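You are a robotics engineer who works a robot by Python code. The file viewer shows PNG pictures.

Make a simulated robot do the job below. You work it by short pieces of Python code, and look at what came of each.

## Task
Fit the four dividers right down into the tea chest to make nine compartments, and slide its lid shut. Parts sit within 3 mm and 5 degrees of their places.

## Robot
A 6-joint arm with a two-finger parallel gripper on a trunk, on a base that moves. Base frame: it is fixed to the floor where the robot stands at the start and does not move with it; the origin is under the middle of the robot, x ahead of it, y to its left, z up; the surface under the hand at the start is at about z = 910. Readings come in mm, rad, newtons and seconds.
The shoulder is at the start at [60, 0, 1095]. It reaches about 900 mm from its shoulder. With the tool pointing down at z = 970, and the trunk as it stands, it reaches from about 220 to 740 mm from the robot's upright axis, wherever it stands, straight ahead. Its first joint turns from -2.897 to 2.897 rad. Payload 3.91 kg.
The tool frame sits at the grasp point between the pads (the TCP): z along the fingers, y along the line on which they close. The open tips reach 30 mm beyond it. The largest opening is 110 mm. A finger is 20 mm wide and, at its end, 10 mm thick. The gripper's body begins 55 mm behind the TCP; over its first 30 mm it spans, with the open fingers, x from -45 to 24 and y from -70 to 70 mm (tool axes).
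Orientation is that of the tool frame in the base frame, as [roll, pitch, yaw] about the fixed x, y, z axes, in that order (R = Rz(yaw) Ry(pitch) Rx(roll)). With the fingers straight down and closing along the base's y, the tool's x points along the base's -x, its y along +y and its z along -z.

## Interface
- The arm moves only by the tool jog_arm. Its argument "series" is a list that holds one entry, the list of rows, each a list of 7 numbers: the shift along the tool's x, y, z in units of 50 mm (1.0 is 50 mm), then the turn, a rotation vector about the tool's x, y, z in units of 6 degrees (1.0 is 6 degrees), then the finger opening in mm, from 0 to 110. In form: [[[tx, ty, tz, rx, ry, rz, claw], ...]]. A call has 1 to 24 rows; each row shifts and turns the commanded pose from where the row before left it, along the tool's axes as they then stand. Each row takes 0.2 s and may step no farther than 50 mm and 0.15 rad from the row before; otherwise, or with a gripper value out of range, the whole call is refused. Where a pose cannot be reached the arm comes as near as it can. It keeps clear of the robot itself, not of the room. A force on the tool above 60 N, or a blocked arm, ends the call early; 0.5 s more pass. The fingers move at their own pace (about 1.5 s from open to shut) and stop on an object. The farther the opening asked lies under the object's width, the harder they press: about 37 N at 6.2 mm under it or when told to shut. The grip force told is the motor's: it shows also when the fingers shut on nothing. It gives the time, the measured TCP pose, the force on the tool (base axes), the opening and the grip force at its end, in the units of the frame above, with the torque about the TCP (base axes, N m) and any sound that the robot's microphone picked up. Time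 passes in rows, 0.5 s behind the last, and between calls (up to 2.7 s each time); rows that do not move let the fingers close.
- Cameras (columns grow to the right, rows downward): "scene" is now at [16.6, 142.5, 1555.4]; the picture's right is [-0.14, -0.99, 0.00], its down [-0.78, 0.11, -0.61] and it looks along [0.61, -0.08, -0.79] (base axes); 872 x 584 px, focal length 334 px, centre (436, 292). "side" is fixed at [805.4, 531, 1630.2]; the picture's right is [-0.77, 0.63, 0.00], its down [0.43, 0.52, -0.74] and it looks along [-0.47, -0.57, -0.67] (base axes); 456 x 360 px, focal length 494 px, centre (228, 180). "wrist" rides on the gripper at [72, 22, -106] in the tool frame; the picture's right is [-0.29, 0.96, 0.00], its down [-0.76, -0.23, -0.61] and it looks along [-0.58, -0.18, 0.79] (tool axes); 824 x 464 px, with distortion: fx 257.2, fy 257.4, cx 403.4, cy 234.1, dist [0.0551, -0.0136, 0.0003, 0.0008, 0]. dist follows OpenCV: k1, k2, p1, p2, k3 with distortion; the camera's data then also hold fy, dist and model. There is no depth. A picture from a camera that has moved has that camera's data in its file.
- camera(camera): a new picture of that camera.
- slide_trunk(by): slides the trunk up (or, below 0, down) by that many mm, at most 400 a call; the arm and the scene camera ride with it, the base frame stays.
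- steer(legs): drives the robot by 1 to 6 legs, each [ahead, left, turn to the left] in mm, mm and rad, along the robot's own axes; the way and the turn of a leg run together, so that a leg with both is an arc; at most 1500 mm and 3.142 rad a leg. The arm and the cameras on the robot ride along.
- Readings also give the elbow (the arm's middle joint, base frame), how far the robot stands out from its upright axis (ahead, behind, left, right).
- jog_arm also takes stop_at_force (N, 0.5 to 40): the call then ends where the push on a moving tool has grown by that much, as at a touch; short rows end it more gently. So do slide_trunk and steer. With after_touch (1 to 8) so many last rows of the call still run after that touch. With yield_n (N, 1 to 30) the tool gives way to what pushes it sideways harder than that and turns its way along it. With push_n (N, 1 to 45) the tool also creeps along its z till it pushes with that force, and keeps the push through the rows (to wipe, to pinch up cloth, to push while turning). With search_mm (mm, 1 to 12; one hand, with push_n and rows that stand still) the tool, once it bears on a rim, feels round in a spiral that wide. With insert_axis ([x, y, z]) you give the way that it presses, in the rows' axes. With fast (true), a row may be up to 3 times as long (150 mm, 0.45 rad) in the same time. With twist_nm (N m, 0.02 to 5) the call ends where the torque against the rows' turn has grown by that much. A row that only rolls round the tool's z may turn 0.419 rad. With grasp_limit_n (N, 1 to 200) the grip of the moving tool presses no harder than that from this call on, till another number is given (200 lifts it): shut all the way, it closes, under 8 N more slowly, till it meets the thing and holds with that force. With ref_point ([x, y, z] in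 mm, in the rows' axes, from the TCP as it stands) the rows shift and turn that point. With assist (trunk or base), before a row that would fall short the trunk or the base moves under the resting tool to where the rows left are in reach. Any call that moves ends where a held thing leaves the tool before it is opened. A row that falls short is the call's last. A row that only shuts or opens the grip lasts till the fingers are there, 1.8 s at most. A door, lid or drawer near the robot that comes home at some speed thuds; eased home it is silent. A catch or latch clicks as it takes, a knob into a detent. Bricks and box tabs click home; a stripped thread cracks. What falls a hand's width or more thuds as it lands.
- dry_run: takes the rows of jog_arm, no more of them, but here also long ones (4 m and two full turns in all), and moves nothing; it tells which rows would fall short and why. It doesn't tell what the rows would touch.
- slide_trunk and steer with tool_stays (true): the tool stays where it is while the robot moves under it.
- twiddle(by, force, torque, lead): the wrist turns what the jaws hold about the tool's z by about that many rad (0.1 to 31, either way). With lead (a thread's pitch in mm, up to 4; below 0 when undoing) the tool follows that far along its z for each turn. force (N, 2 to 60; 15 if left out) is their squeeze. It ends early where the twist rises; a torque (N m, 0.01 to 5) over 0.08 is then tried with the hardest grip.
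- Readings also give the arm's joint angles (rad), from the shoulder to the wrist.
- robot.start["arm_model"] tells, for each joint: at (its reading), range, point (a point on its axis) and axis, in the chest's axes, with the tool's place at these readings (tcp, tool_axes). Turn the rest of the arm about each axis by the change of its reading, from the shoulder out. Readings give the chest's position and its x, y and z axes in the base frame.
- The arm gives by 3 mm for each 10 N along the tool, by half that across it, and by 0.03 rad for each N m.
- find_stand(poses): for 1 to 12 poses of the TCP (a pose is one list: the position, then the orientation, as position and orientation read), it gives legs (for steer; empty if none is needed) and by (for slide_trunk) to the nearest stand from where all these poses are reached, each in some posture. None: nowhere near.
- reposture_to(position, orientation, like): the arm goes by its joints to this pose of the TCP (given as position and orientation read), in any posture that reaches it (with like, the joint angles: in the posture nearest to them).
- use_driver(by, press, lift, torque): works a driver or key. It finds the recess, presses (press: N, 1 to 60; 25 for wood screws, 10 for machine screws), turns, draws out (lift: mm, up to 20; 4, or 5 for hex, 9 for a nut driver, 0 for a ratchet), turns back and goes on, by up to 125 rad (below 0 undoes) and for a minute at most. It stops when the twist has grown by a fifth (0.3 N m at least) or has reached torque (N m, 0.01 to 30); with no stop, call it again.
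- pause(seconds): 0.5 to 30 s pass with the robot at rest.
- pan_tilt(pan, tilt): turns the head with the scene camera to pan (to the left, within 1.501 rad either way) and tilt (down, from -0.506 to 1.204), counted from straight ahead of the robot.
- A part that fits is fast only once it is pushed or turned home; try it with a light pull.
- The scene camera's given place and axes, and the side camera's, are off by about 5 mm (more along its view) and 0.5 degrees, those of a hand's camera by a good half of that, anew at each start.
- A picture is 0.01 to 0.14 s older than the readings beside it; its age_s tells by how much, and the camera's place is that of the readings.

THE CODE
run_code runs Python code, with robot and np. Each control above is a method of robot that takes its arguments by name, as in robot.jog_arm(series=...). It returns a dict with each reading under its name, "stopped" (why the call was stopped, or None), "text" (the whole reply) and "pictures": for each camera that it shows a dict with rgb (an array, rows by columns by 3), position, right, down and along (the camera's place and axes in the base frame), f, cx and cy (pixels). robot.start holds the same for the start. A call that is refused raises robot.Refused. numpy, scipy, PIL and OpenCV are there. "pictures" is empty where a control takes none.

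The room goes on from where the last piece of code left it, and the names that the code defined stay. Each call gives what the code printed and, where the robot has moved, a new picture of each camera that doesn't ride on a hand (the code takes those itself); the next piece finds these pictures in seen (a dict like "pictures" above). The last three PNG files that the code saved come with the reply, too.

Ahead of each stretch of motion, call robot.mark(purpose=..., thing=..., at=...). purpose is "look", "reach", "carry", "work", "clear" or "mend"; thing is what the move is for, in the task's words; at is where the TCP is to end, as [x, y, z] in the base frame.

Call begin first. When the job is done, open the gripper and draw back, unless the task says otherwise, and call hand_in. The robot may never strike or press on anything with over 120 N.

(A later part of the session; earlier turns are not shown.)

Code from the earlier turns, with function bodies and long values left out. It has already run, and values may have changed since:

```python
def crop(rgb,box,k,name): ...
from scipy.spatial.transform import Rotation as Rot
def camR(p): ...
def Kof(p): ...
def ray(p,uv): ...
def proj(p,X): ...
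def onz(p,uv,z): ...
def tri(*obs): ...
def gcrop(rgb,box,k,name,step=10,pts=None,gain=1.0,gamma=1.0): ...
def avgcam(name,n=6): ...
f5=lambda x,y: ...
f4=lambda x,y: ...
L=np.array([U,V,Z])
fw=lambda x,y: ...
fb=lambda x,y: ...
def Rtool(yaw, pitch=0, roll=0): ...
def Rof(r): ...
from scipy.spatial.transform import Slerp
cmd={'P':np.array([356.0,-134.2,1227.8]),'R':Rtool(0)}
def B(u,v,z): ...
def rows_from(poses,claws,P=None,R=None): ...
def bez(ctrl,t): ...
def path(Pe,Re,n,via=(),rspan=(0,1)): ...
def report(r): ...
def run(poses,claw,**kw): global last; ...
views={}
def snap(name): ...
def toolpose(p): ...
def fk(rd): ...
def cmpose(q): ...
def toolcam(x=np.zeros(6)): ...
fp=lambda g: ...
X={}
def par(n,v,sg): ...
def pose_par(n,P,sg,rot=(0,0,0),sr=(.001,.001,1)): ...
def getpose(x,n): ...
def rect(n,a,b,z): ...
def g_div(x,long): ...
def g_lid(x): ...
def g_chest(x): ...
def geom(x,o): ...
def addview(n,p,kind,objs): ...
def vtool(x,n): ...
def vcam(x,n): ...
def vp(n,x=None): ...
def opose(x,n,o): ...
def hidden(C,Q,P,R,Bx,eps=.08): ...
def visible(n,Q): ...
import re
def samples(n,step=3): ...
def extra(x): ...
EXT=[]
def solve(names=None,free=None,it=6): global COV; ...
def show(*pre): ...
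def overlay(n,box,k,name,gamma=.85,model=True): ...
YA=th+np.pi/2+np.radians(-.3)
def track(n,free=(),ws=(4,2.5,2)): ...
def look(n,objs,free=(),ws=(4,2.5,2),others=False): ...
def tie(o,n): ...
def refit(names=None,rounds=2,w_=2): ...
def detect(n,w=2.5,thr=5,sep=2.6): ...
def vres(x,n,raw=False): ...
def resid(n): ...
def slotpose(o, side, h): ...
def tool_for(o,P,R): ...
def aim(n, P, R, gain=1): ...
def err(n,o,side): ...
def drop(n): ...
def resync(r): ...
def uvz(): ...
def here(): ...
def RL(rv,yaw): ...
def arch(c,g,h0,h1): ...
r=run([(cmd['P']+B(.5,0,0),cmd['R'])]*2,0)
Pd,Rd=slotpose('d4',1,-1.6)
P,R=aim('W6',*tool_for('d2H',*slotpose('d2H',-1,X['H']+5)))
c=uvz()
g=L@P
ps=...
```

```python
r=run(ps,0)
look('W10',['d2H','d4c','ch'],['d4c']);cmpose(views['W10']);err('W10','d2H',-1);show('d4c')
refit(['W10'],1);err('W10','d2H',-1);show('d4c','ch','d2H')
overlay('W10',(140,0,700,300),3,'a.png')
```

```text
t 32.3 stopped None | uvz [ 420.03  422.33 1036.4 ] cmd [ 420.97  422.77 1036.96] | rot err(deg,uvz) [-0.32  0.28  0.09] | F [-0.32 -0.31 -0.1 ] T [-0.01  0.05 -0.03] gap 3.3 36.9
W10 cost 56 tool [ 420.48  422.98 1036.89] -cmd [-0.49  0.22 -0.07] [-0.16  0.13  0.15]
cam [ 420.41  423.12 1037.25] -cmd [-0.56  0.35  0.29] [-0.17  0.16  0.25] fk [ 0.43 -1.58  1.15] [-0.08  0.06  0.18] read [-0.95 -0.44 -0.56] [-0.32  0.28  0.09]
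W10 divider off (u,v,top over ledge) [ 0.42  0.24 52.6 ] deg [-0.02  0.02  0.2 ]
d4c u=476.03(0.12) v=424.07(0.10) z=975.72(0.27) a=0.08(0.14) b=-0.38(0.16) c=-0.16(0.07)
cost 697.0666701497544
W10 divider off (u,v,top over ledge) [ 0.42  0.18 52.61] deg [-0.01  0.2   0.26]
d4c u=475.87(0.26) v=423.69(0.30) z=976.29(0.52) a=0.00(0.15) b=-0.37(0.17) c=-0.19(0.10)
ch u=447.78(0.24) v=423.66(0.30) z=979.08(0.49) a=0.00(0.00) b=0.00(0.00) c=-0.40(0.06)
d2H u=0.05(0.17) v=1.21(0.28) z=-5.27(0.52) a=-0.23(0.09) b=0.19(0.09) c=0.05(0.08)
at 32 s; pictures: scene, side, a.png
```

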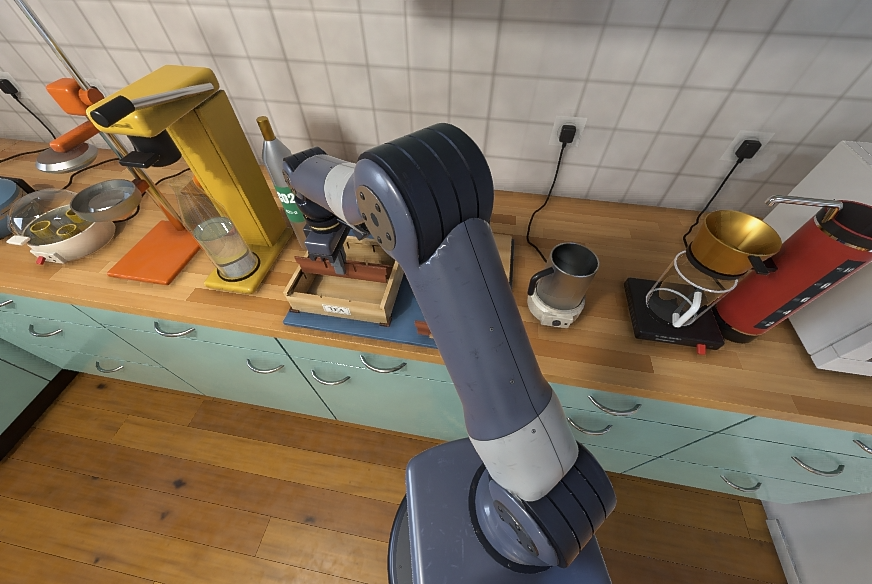

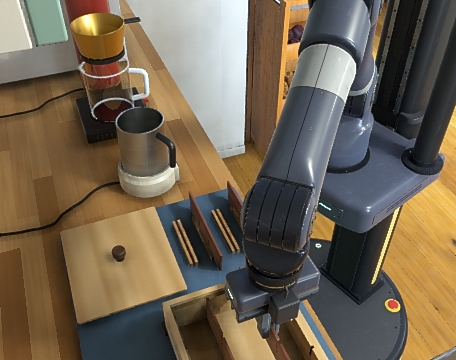

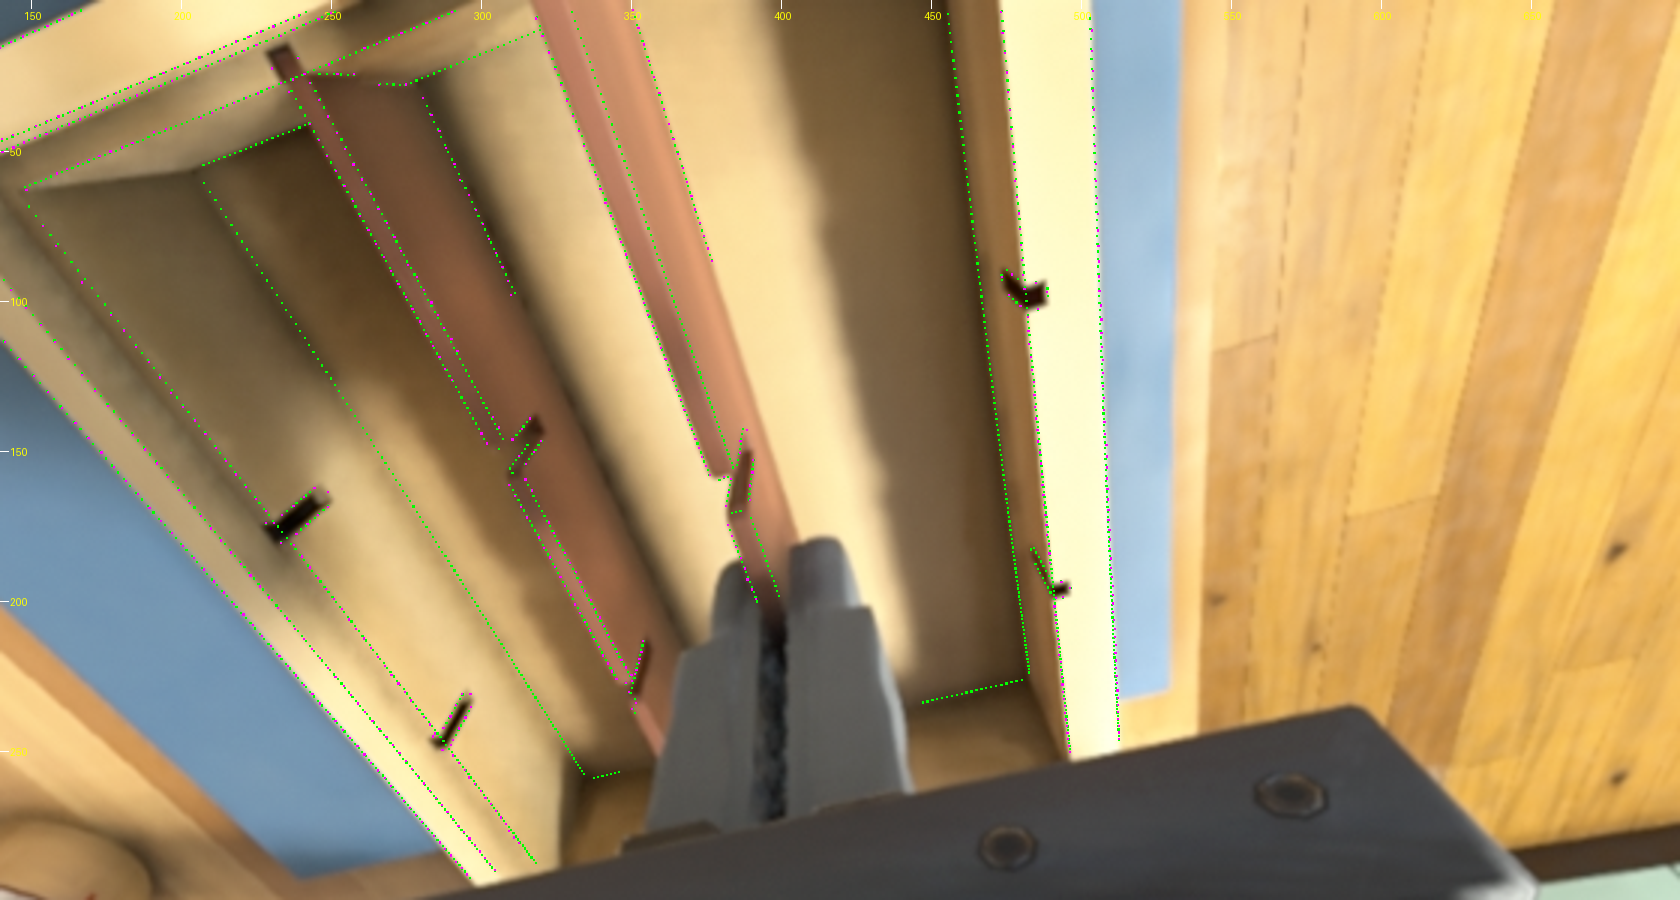

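```python
P,R=aim('W10',*tool_for('d2H',*slotpose('d2H',-1,27)))
R=Slerp([0,1],Rot.from_matrix([cmd['R'],R]))(.7).as_matrix();P=P+B(.15,-.1,0)
r=run(path(P,R,7,via=[P+[0,0,23],P+[0,0,20]],rspan=(0,.3)),0,stop_at_force=6)
look('W11',['d2H','d4c','ch']);cmpose(views['W11']);err('W11','d2H',-1)
```

```text
t 33.9 stopped None | uvz [ 420.76  420.99 1013.5 ] cmd [ 420.68  422.49 1011.35] | rot err(deg,uvz) [-0.33 -0.22 -0.13] | F [-1.59  1.39  1.6 ] T [-0.14 -0.   -0.03] gap 3.3 36.5
W11 cost 54 tool [ 419.95  421.99 1013.69] -cmd [-0.73 -0.5   2.34] [-0.27 -0.23 -0.21]
cam [ 420.99  422.78 1014.81] -cmd [0.31 0.29 3.46] [-0.31 -0.26 -0.15] fk [ 0.04 -2.55  2.52] [-0.34 -0.16 -0.16] read [ 0.08 -1.5   2.15] [-0.33 -0.22 -0.13]
W11 divider off (u,v,top over ledge) [-0.05 -0.64 29.34] deg [-0.11 -0.31 -0.28]
at 34 s; pictures: scene, side
```

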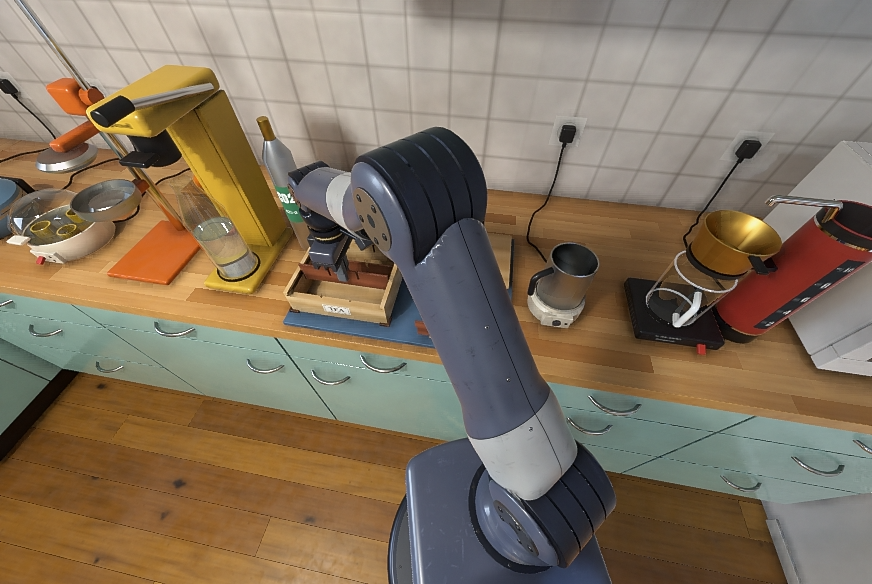

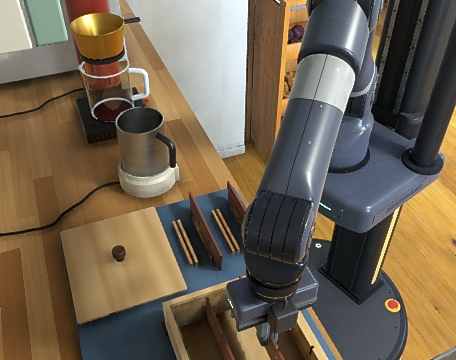

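```python
resid('W10');resid('W11')
overlay('W11',(140,0,700,300),3,'a.png')
gcrop(avgcam('scene',2)['rgb'],(275,210,415,330),8,'b.png')
```

```text
W10 d2H:bot-1-1 n18 0.12; d2H:slot-1-1-1 n3 0.16; d2H:slot-1-11 n4 0.10; d2H:top10 n38 0.25; d2H:top11 n8 0.16; d2H:st-1-1 n1 0.26; d2H:slot1-11 n3 -0.07; d4c:top-10 n22 -0.01; d4c:top-11 n20 -0.28; d4c:end-1-1 n2 0.11; d4c:bot-1-1 n14 0.05; d4c:slot-1-1-1 n3 0.10; d4c:slot-1-11 n3 -0.06; d4c:slot-11-1 n4 0.11; d4c:top10 n23 -0.00; d4c:top11 n21 0.10; d4c:top12 n1 0.16; d4c:slot1-11 n1 -0.20; d4c:st1-1 n1 0.06; d4c:slot111 n4 -0.28; d4c:st11 n1 -1.28; ch:inF n62 0.11; ch:inB n55 0.21; ch:inR n31 0.05; ch:outF n62 -0.21; ch:outB n63 -0.10; ch:outR n22 -0.07; ch:lipB n62 0.16; ch:lipR n32 0.08; ch:lipuR n32 -0.14; ch:fv-1-1-1 n1 0.02; ch:fh-1-1-1 n1 0.15; ch:fv-1-11 n2 0.00; ch:fh-1-11 n1 -0.07; ch:fe-1 n1 0.13; ch:fbot-1-1 n1 -0.04; ch:sv1-1-1 n2 -0.34; ch:sh1-1-1 n1 0.02; ch:fv1-1-1 n4 0.01; ch:fh1-1-1 n1 0.14; ch:sh1-11 n1 -0.05; ch:fv1-11 n4 0.09; ch:fh1-11 n1 -0.14; ch:fbot1-1 n1 -0.01; ch:fh-11-1 n1 0.13; ch:fh-111 n1 -0.18; ch:fe1 n1 -0.05; ch:fv11-1 n4 -0.12; ch:fh11-1 n1 0.34; ch:fv111 n4 -0.00; ch:fh111 n1 0.05; ch:fbot11 n1 0.03
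W11 d2H:bot-1-1 n18 0.14; d2H:slot-1-1-1 n3 0.10; d2H:slot-1-11 n4 0.10; d2H:top10 n38 0.23; d2H:top11 n7 0.13; d2H:st-1-1 n1 0.22; d2H:slot1-11 n3 -0.11; d4c:top-10 n31 0.09; d4c:top-11 n24 -0.33; d4c:end-1-1 n3 0.03; d4c:bot-1-1 n15 0.28; d4c:slot-1-1-1 n3 0.20; d4c:slot-1-11 n4 0.18; d4c:slot-11-1 n4 0.25; d4c:top10 n23 0.21; d4c:top11 n20 0.16; d4c:top12 n1 0.30; d4c:st-1-1 n1 -0.08; d4c:slot1-11 n2 -0.45; d4c:st1-1 n1 0.17; d4c:slot111 n5 -0.15; d4c:st11 n1 -1.60; ch:inF n55 0.06; ch:inB n52 0.09; ch:inR n26 -0.03; ch:outF n58 -0.04; ch:outB n58 -0.11; ch:outR n26 -0.06; ch:lipB n18 0.22; ch:lipR n38 0.09; ch:lipuR n37 -0.13; ch:fv-1-1-1 n1 0.18; ch:fh-1-1-1 n1 0.12; ch:fv-1-11 n3 0.01; ch:fh-1-11 n1 -0.21; ch:fe-1 n1 -0.10; ch:fbot-1-1 n1 0.11; ch:sv1-1-1 n3 -0.40; ch:sh1-1-1 n1 0.03; ch:fv1-1-1 n5 0.01; ch:fh1-1-1 n1 0.18; ch:sh1-11 n1 0.08; ch:fv1-11 n5 -0.01; ch:fh1-11 n1 0.05; ch:fbot1-1 n1 -0.02; ch:fh-11-1 n1 -0.11; ch:fh-111 n1 -0.23; ch:fe1 n1 -0.06; ch:fv11-1 n5 -0.08; ch:fh11-1 n1 0.49; ch:fv111 n5 0.06; ch:fh111 n1 0.18; ch:fbot11 n1 0.04
at 34 s; pictures: a.png, b.png
```

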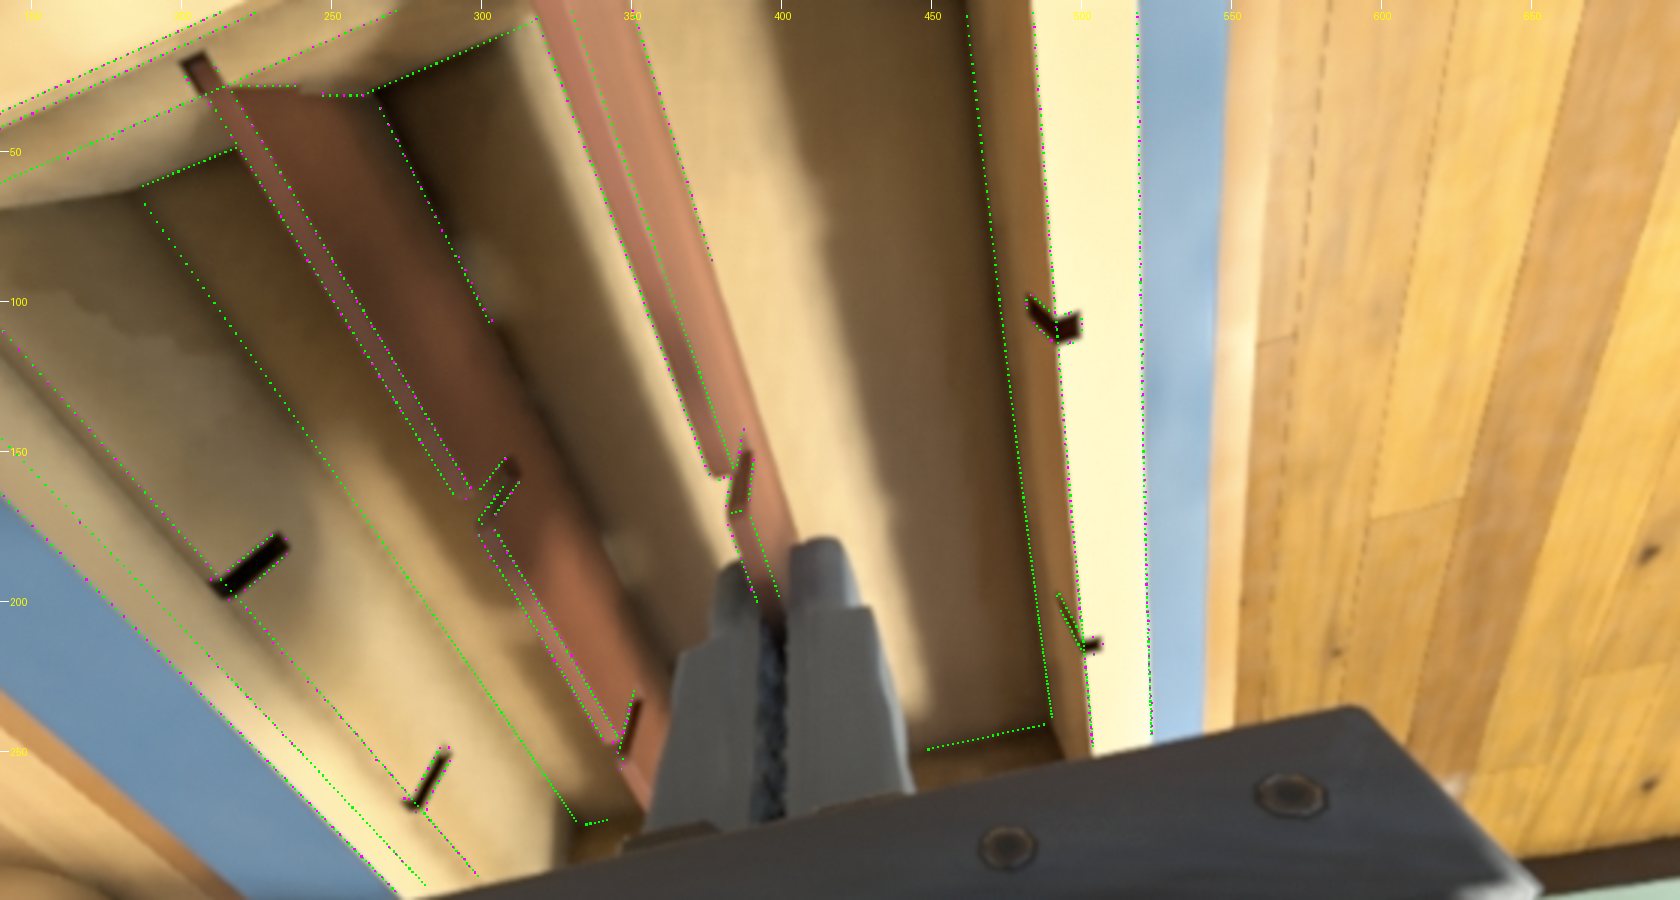

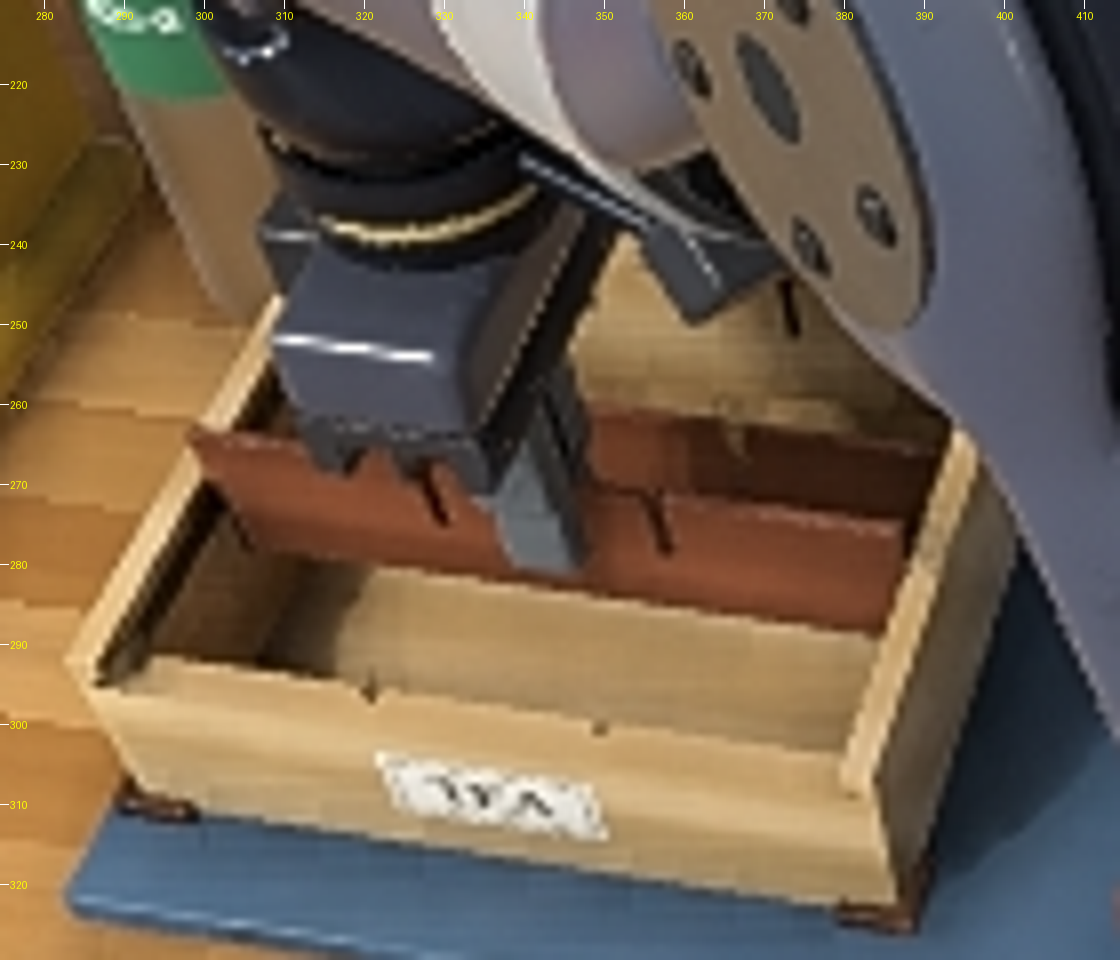

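```python
def turn(R,rv): return L.T@Rot.from_rotvec(np.radians(rv)).as_matrix()@L@R
P=cmd['P']+B(0.05,.7,-32);R=turn(cmd['R'],[0,.15,.2])
ps=[(P+[0,0,dz],R) for dz in (33,31,28,25,22,18,14,10,7,4.5,2,0)]
def fixcmd(r,ps,P0):
    # after a stop: put the aim on the named row's line, as far as the tool got
    m=re.match(r'stopped in row (\d+)',r['stopped'] or '')
    if not m:return
    i=int(m.group(1))-1;a=ps[i-1][0] if i else P0;b=ps[i][0];d=b-a
    Pm=(np.array(r['position'])+fk(r)[0])/2
    t=np.clip((Pm-a)@d/(d@d+1e-9),0,1);cmd['P']=a+t*d;cmd['R']=ps[i][1];print('aim now',uvz(),t)
P0=cmd['P'];r=run(ps,0,stop_at_force=6);fixcmd(r,ps,P0)
look('W12',['d2H','d4c','ch']);cmpose(views['W12']);err('W12','d2H',-1)
overlay('W12',(100,0,660,300),3,'a.png')
```

```text
t 36.6 stopped None | uvz [421.51 421.96 982.  ] cmd [420.73 423.19 979.35] | rot err(deg,uvz) [-0.04  0.15  0.13] | F [ 0.68 -0.83  5.3 ] T [ 0.18 -0.01 -0.01] gap 3.3 36.6
W12 cost 78 tool [420.19 422.69 982.15] -cmd [-0.54 -0.5   2.8 ] [-0.09  0.13  0.08]
cam [420.43 422.84 981.68] -cmd [-0.3  -0.35  2.33] [-0.07  0.15  0.15] fk [-0.08 -2.43  3.13] [-0.14  0.22  0.09] read [ 0.78 -1.23  2.65] [-0.04  0.15  0.13]
W12 divider off (u,v,top over ledge) [ 0.13  0.08 -2.2 ] deg [0.07 0.2  0.21]
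at 37 s; pictures: scene, side, a.png
```

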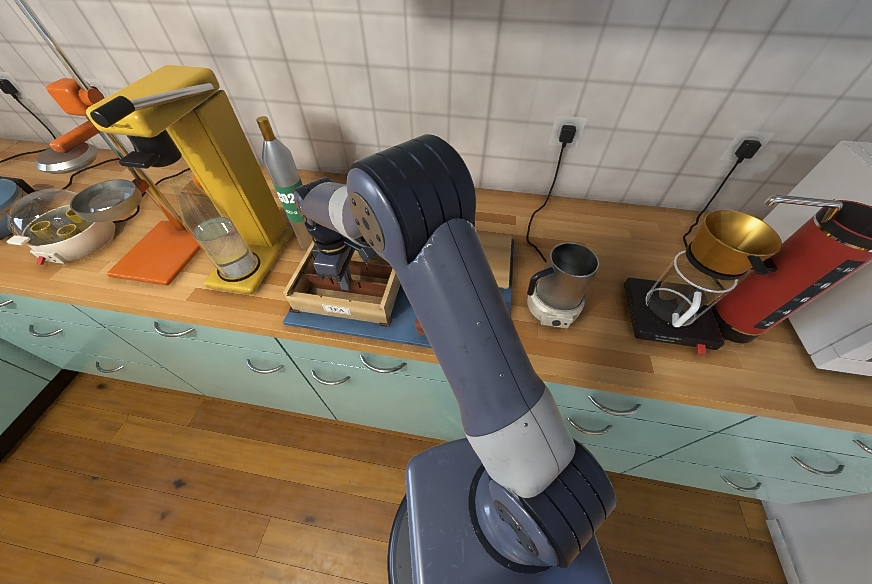

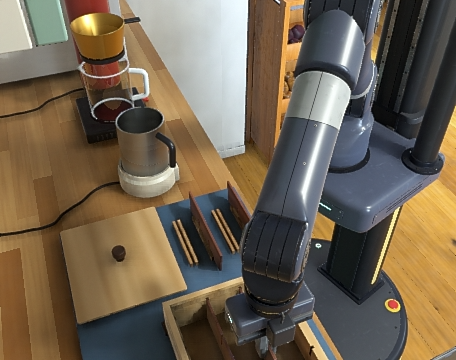

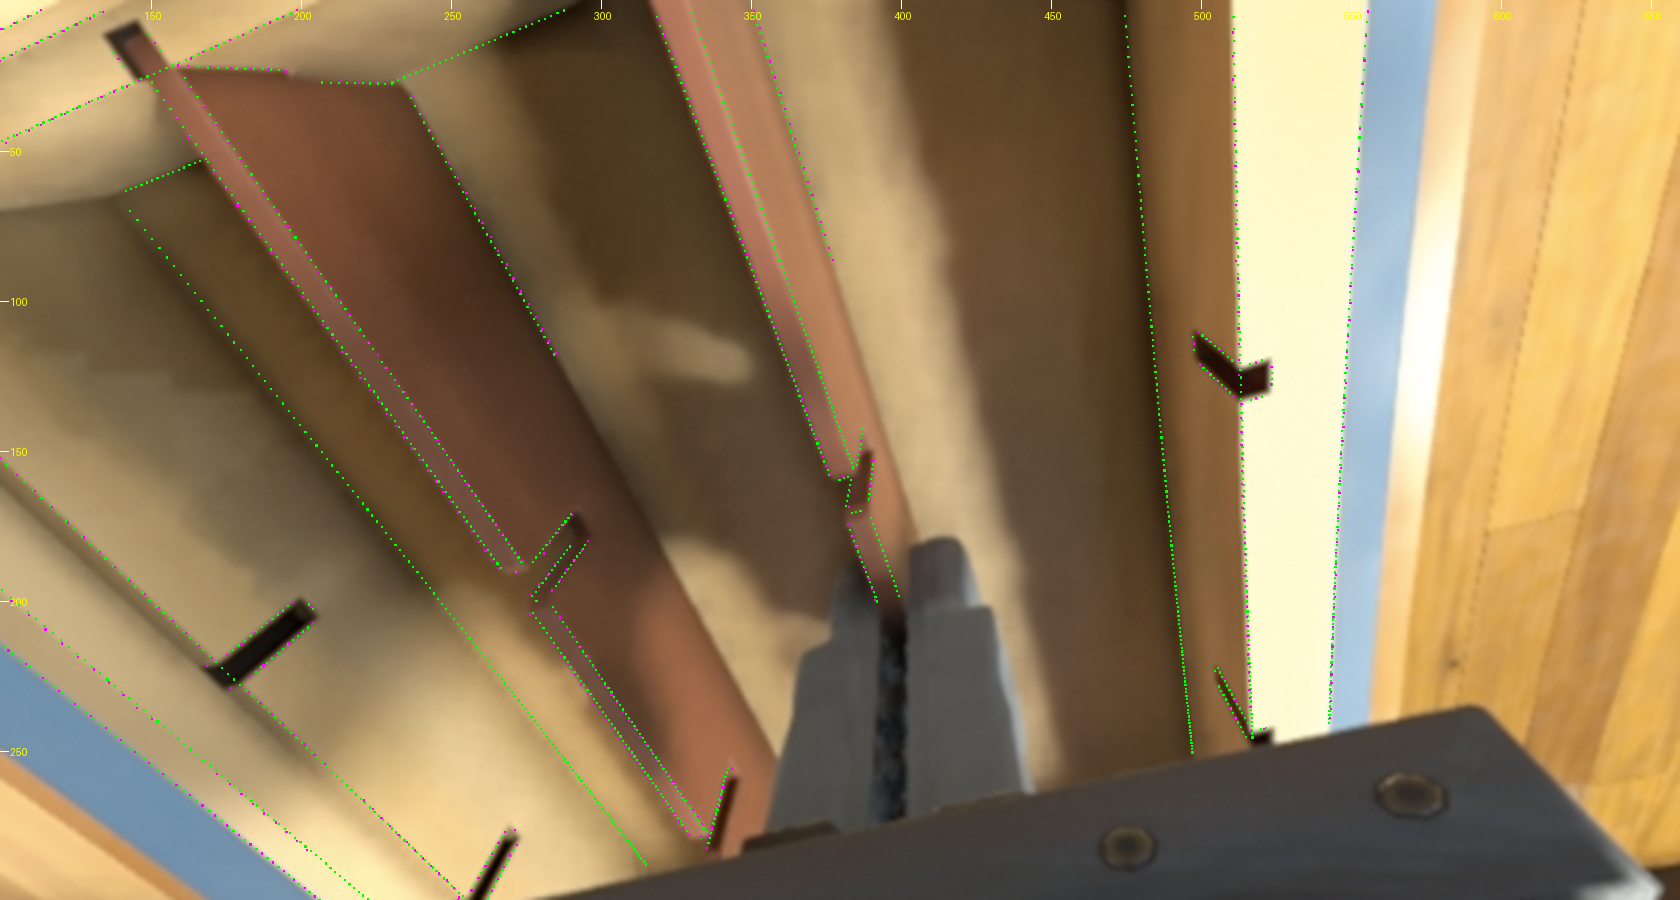

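```python
robot.mark(purpose='clear',thing='second long divider',at=(cmd['P']+[0,0,2.5]).tolist())
r=run([(cmd['P']+[0,0,2.5],cmd['R'])]*2,26)
c=uvz();g=getpose(X,'d3')[0]+[.5,.6,5.3];print(g,X['d3.c'])
robot.mark(purpose='reach',thing='first short divider',at=B(*g).tolist())
assert r['finger_gap']>20
r=run(path(B(*g),RL([0,0,0],YA),21,via=arch(c,g,1125,1125),rspan=(.2,.8)),26)
look('W13',['d1','d3','lid']);cmpose(views['W13'])
print(getpose(X,'d3')[0])
overlay('W13',(140,0,700,300),3,'a.png')
gcrop(avgcam('side',2)['rgb'],(150,250,340,360),7,'b.png')
```

```text
t 37.6 stopped None | uvz [421.58 421.04 981.3 ] cmd [420.73 423.19 981.85] | rot err(deg,uvz) [-0.15  0.15  0.13] | F [ 0.26  0.5  -0.9 ] T [-0.04  0.01  0.03] gap 26.4 0.0
[421.4  161.24 976.25] -0.3031519864992859
t 42.6 stopped None | uvz [422.45 159.11 974.8 ] cmd [421.4  161.24 976.25] | rot err(deg,uvz) [-0.11  0.03 -0.02] | F [0.24 0.91 0.  ] T [-0.01  0.01  0.01] gap 26.4 0.0
W13 cost 50 tool [420.68 159.08 975.38] -cmd [-0.72 -2.16 -0.87] [-0.06  0.02  0.11]
cam [420.82 159.45 975.82] -cmd [-0.58 -1.79 -0.43] [ 0.01 -0.04  0.17] fk [-0.71 -3.31 -0.4 ] [-0.09 -0.04  0.14] read [ 1.05 -2.13 -1.45] [-0.11  0.03 -0.02]
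[420.9  160.64 970.95]
at 43 s; pictures: scene, side, a.png, b.png
```

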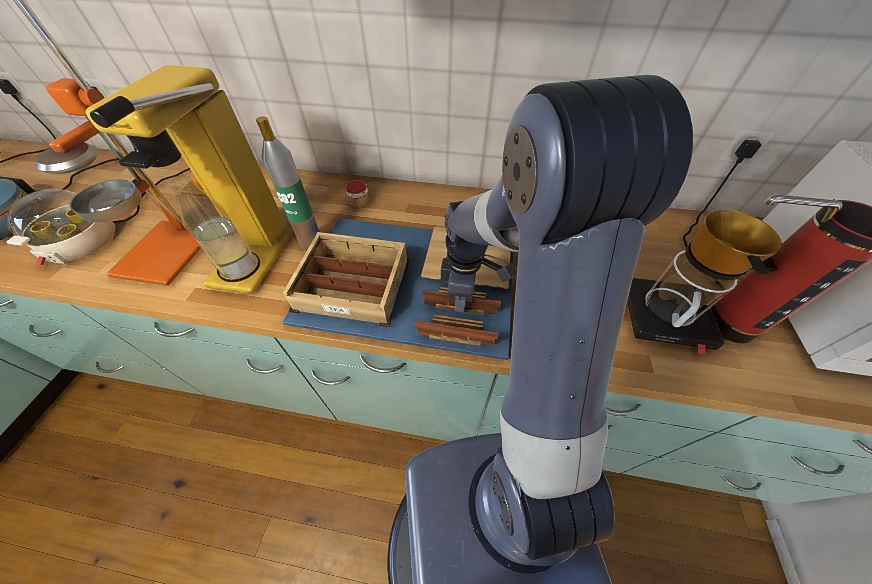

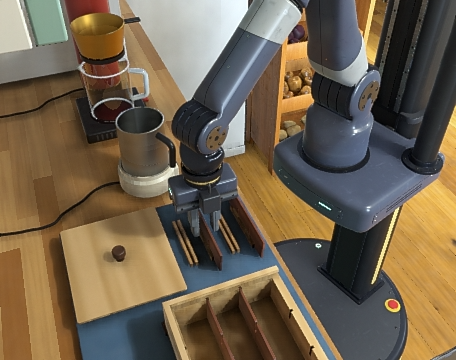

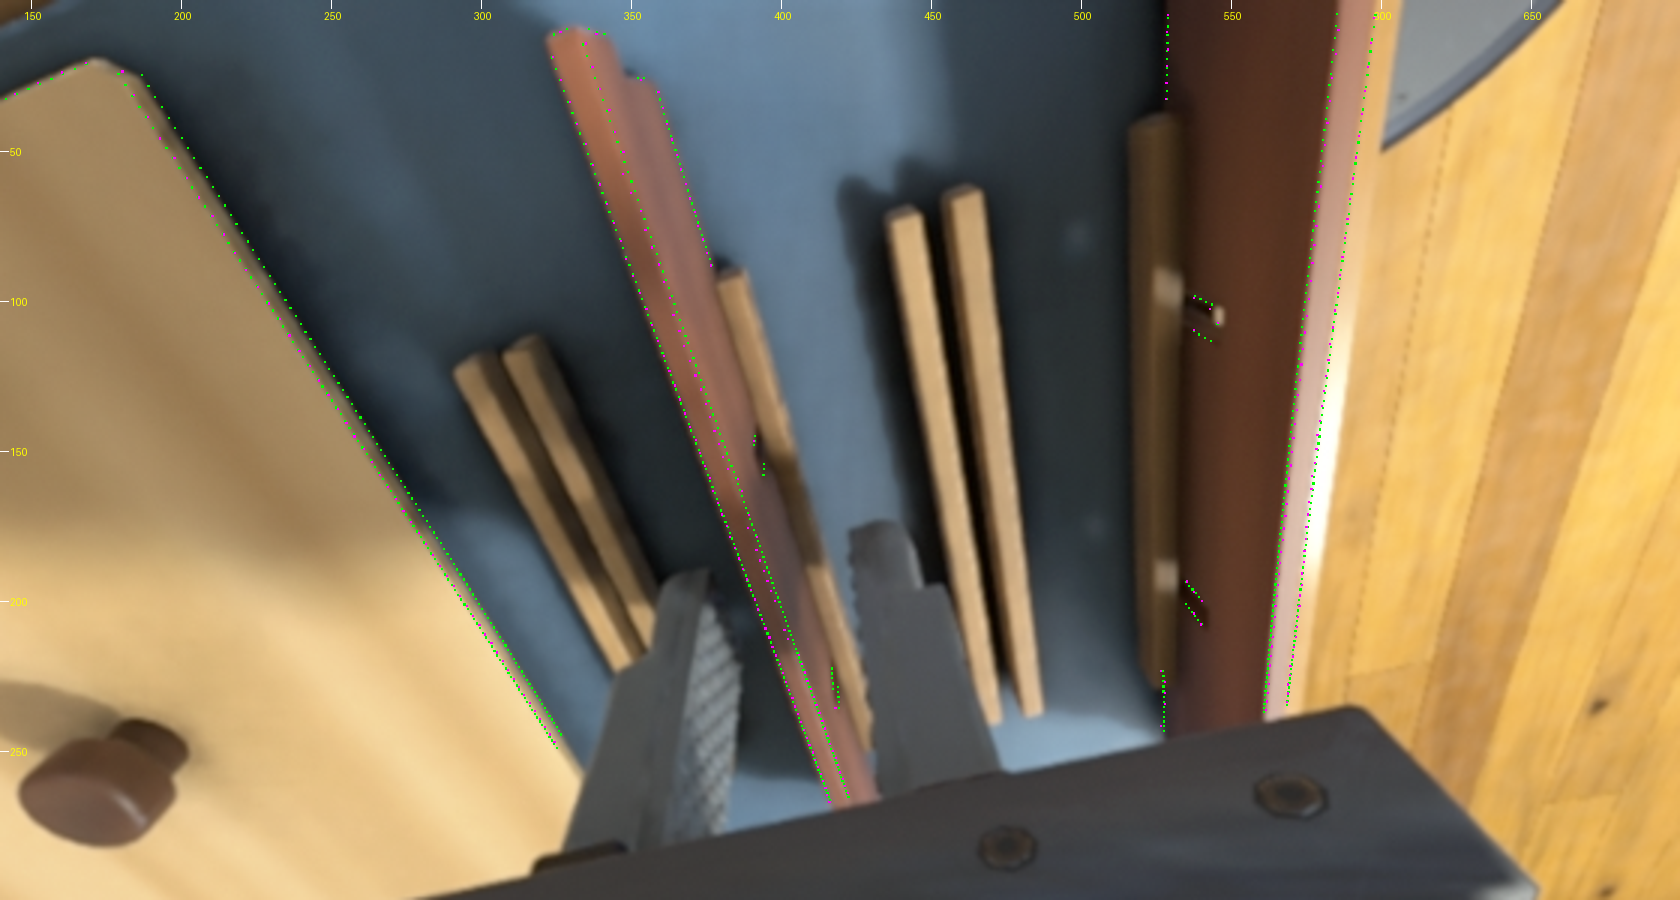

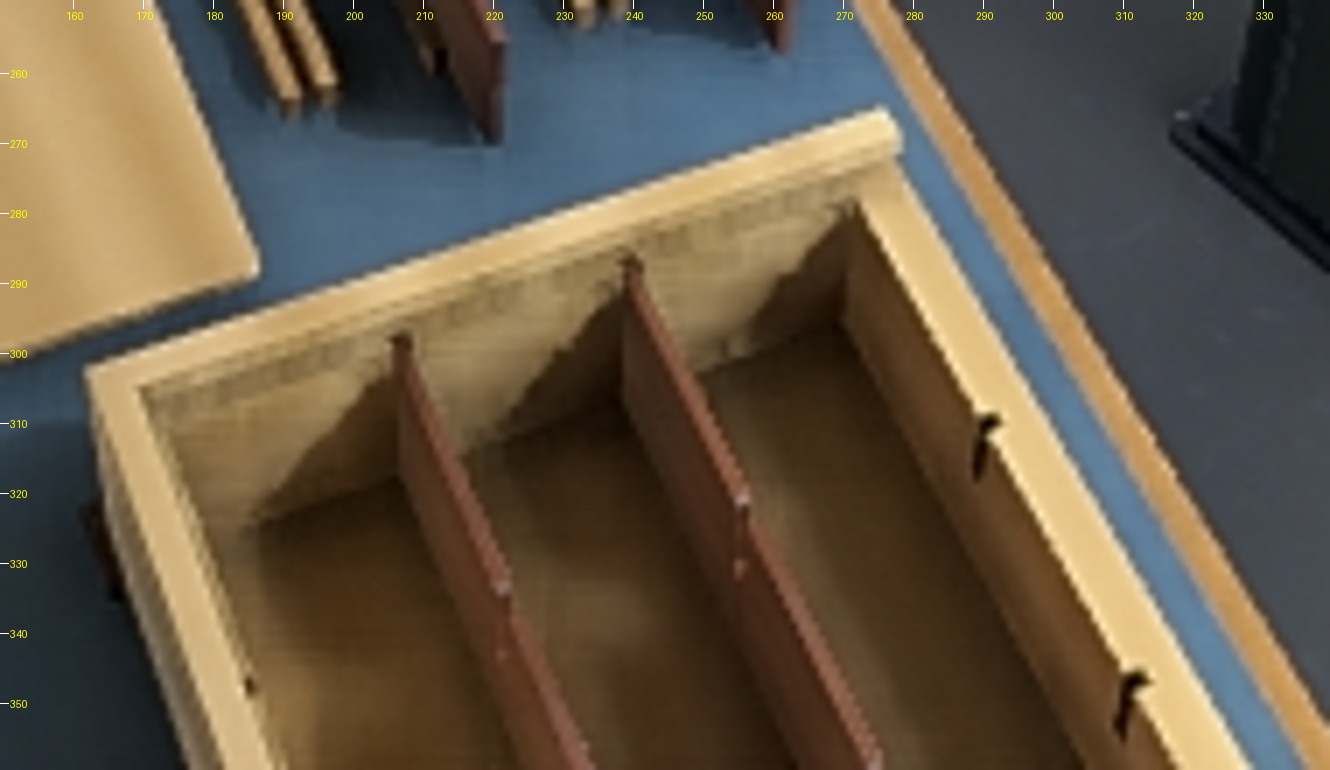

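```python
r=run([here()]*2,0)
pose_par('d3H',(0.1,1.5,-4.5),(.3,3,3),rot=(.05,.2,0.05),sr=(1,.15,.15))
EXT.append(tie('d3','W14'))
look('W14',['d1','d3H','lid'],['d3H'])
Pd,Rd=slotpose('d2',-1,-2.4)
pose_par('d2c',Pd,(.5,.5,1),rot=(0,0,X['ch.c']),sr=(.2,1.,.4))
refit(['W11','W12','W13','W14'],1);show('','d3H','d2H','d4H','d4c','ch','mount')
assert 2<r['finger_gap']<5
P,R=tool_for('d3H',*slotpose('d3H',1,X['H']+6));P=L.T@(P+[.5,0,0]);R=turn(L.T@R,[.15,-.1,0])
c=uvz();g=L@P
robot.mark(purpose='carry',thing='first short divider',at=B(g[0],g[1],981).tolist())
ps=path(P,R,24,via=[B(c[0],c[1],1070),B(c[0],c[1],1130),B(g[0],g[1],1135),B(g[0],g[1],1105),B(g[0],g[1],1075)],rspan=(.13,.88))
rw=rows_from(ps,[0]*24)
print(np.c_[np.array([L@p[0] for p in ps]),np.cumsum(np.array(rw)[:,5])*6,np.array(rw)[:,5]*np.radians(6)])
print(robot.dry_run(series=[rw])['text'])
```

```text
t 43.6 stopped None | uvz [422.46 159.43 975.3 ] cmd [421.4  161.24 976.25] | rot err(deg,uvz) [-0.11  0.03 -0.02] | F [-1.58  0.03  1.8 ] T [ 0.02  0.02 -0.01] gap 3.4 37.0
W14 cost 38 tool [420.86 159.51 975.87] -cmd [-0.54 -1.73 -0.38] [-0.09  0.09  0.12]
cost 886.6343756130705
 T=3.75(0.02) H=47.03(0.10) He=22.00(5.00) LeL=101.13(0.18) LbL=97.19(0.14) LeS=86.30(0.11) LbS=82.36(0.10) SL=32.64(0.04) SS=27.69(0.04) Ws=5.44(0.03) lidA=91.03(0.10) lidB=104.72(0.13) lidT=5.00(2.00) a=82.94(0.08) b=97.77(0.10) A=95.95(0.09) Bv=110.64(0.11) al=87.38(0.09) bl=101.89(0.10) ht=10.87(0.06) hg=4.55(0.10) hf=51.00(4.00) sa=27.64(0.04) sb=32.62(0.03) ws=4.79(0.02) ds=3.91(0.04) hs=22.18(0.07) hb=55.21(0.24) bg=106.00(2.00) blw=0.20(0.04) blo=0.22(0.14)
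d3H u=0.06(0.17) v=1.05(0.26) z=-5.14(0.51) a=0.13(0.09) b=-0.06(0.10) c=0.01(0.10)
d2H u=0.04(0.15) v=1.25(0.26) z=-5.31(0.50) a=-0.20(0.09) b=0.26(0.07) c=0.05(0.07)
d4H u=0.03(0.15) v=-0.18(0.26) z=-4.13(0.49) a=0.19(0.09) b=0.23(0.06) c=0.04(0.06)
d4c u=476.03(0.23) v=423.55(0.29) z=976.34(0.47) a=-0.03(0.10) b=-0.02(0.11) c=-0.20(0.08)
ch u=447.93(0.21) v=423.52(0.28) z=979.00(0.46) a=0.00(0.00) b=0.00(0.00) c=-0.39(0.05)
mount u=0.92(0.25) v=0.22(0.16) z=0.09(0.45) a=0.13(0.02) b=-0.17(0.03) c=-0.12(0.05)
[[ 421.41  161.25  981.98    0.      0.  ]
 [ 421.41  161.34  990.39    0.      0.  ]
 [ 421.45  161.78 1001.39    0.      0.  ]
 [ 421.58  163.23 1014.81    0.      0.  ]
 [ 421.91  166.88 1030.21    0.      0.  ]
 [ 422.56  174.26 1046.56    5.09    0.09]
 [ 423.64  186.41 1062.21   10.77    0.1 ]
 [ 425.12  203.01 1075.8    16.92    0.11]
 [ 426.89  222.94 1086.86   23.45    0.11]
 [ 428.86  245.13 1095.54   30.29    0.12]
 [ 430.96  268.75 1102.1    37.32    0.12]
 [ 433.12  293.18 1106.78   44.45    0.12]
 [ 435.32  317.87 1109.73   51.58    0.12]
 [ 437.49  342.35 1111.03   58.61    0.12]
 [ 439.61  366.17 1110.7    65.44    0.12]
 [ 441.62  388.87 1108.65   71.98    0.11]
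 [ 443.5   409.93 1104.63   78.13    0.11]
 [ 445.16  428.64 1098.15   83.81    0.1 ]
 [ 446.48  443.58 1088.37   88.95    0.09]
 [ 447.27  452.44 1075.41   90.1     0.02]
 [ 447.54  455.51 1062.3    90.1     0.  ]
 [ 447.6   456.13 1051.31   90.1     0.  ]
 [ 447.61  456.19 1042.91   90.1     0.  ]
 [ 447.61  456.19 1037.18   90.1     0.  ]]
every row is in reach
at 44 s; pictures: scene, side
```

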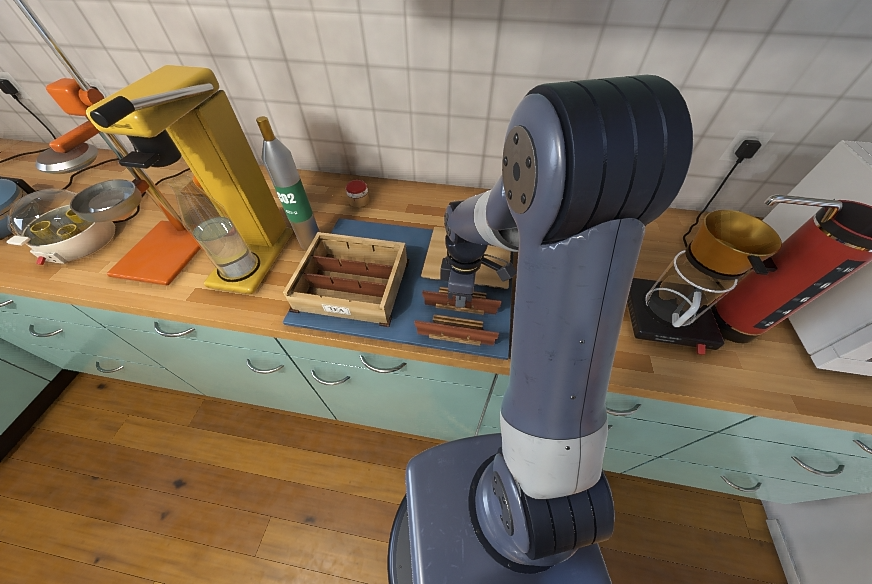

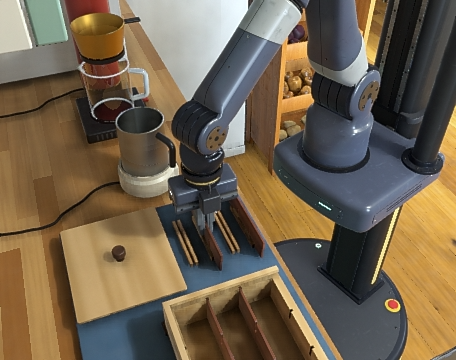

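```python
r=run(ps,0)
look('W15',['d3H','d4c','d2c','ch'],['d2c']);cmpose(views['W15']);err('W15','d3H',1);show('d2c')
refit(['W15'],1);err('W15','d3H',1);show('d4c','d2c','ch','d3H','mount')
overlay('W15',(140,0,700,300),3,'a.png');overlay('W15',(290,0,440,120),9,'b.png',model=False)
```

```text
t 49.3 stopped None | uvz [ 448.35  454.68 1036.5 ] cmd [ 447.61  456.19 1037.18] | rot err(deg,uvz) [-0.06 -0.03 -0.05] | F [ 0.73  0.02 -0.5 ] T [-0.01  0.01  0.01] gap 3.4 37.1
W15 cost 104 tool [ 447.34  455.72 1036.7 ] -cmd [-0.26 -0.47 -0.48] [-0.08 -0.02 -0.02]
cam [ 448.68  456.6  1036.42] -cmd [ 1.08  0.4  -0.75] [-0.04 -0.02 -0.03] fk [ 0.11 -1.2  -0.33] [-0.18  0.14  0.  ] read [ 0.74 -1.51 -0.68] [-0.06 -0.03 -0.05]
W15 divider off (u,v,top over ledge) [ 0.25 -0.47 52.56] deg [ 0.07 -0.12 -0.02]
d2c u=420.77(0.09) v=423.33(0.15) z=976.36(0.30) a=-0.09(0.15) b=0.08(0.11) c=-0.37(0.04)
cost 980.2038460656175
W15 divider off (u,v,top over ledge) [ 0.15 -0.42 52.53] deg [ 0.08 -0.13 -0.02]
d4c u=476.02(0.19) v=423.42(0.22) z=976.46(0.41) a=-0.12(0.08) b=-0.03(0.09) c=-0.28(0.06)
d2c u=420.69(0.19) v=423.43(0.25) z=976.78(0.47) a=-0.09(0.15) b=0.07(0.11) c=-0.41(0.06)
ch u=447.99(0.18) v=423.45(0.21) z=979.05(0.40) a=0.00(0.00) b=0.00(0.00) c=-0.41(0.05)
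d3H u=0.03(0.15) v=0.85(0.21) z=-5.14(0.46) a=0.16(0.09) b=-0.03(0.08) c=0.02(0.09)
mount u=1.08(0.21) v=0.29(0.15) z=-0.03(0.40) a=0.14(0.02) b=-0.18(0.02) c=-0.10(0.05)
at 49 s; pictures: scene, side, a.png, b.png
```

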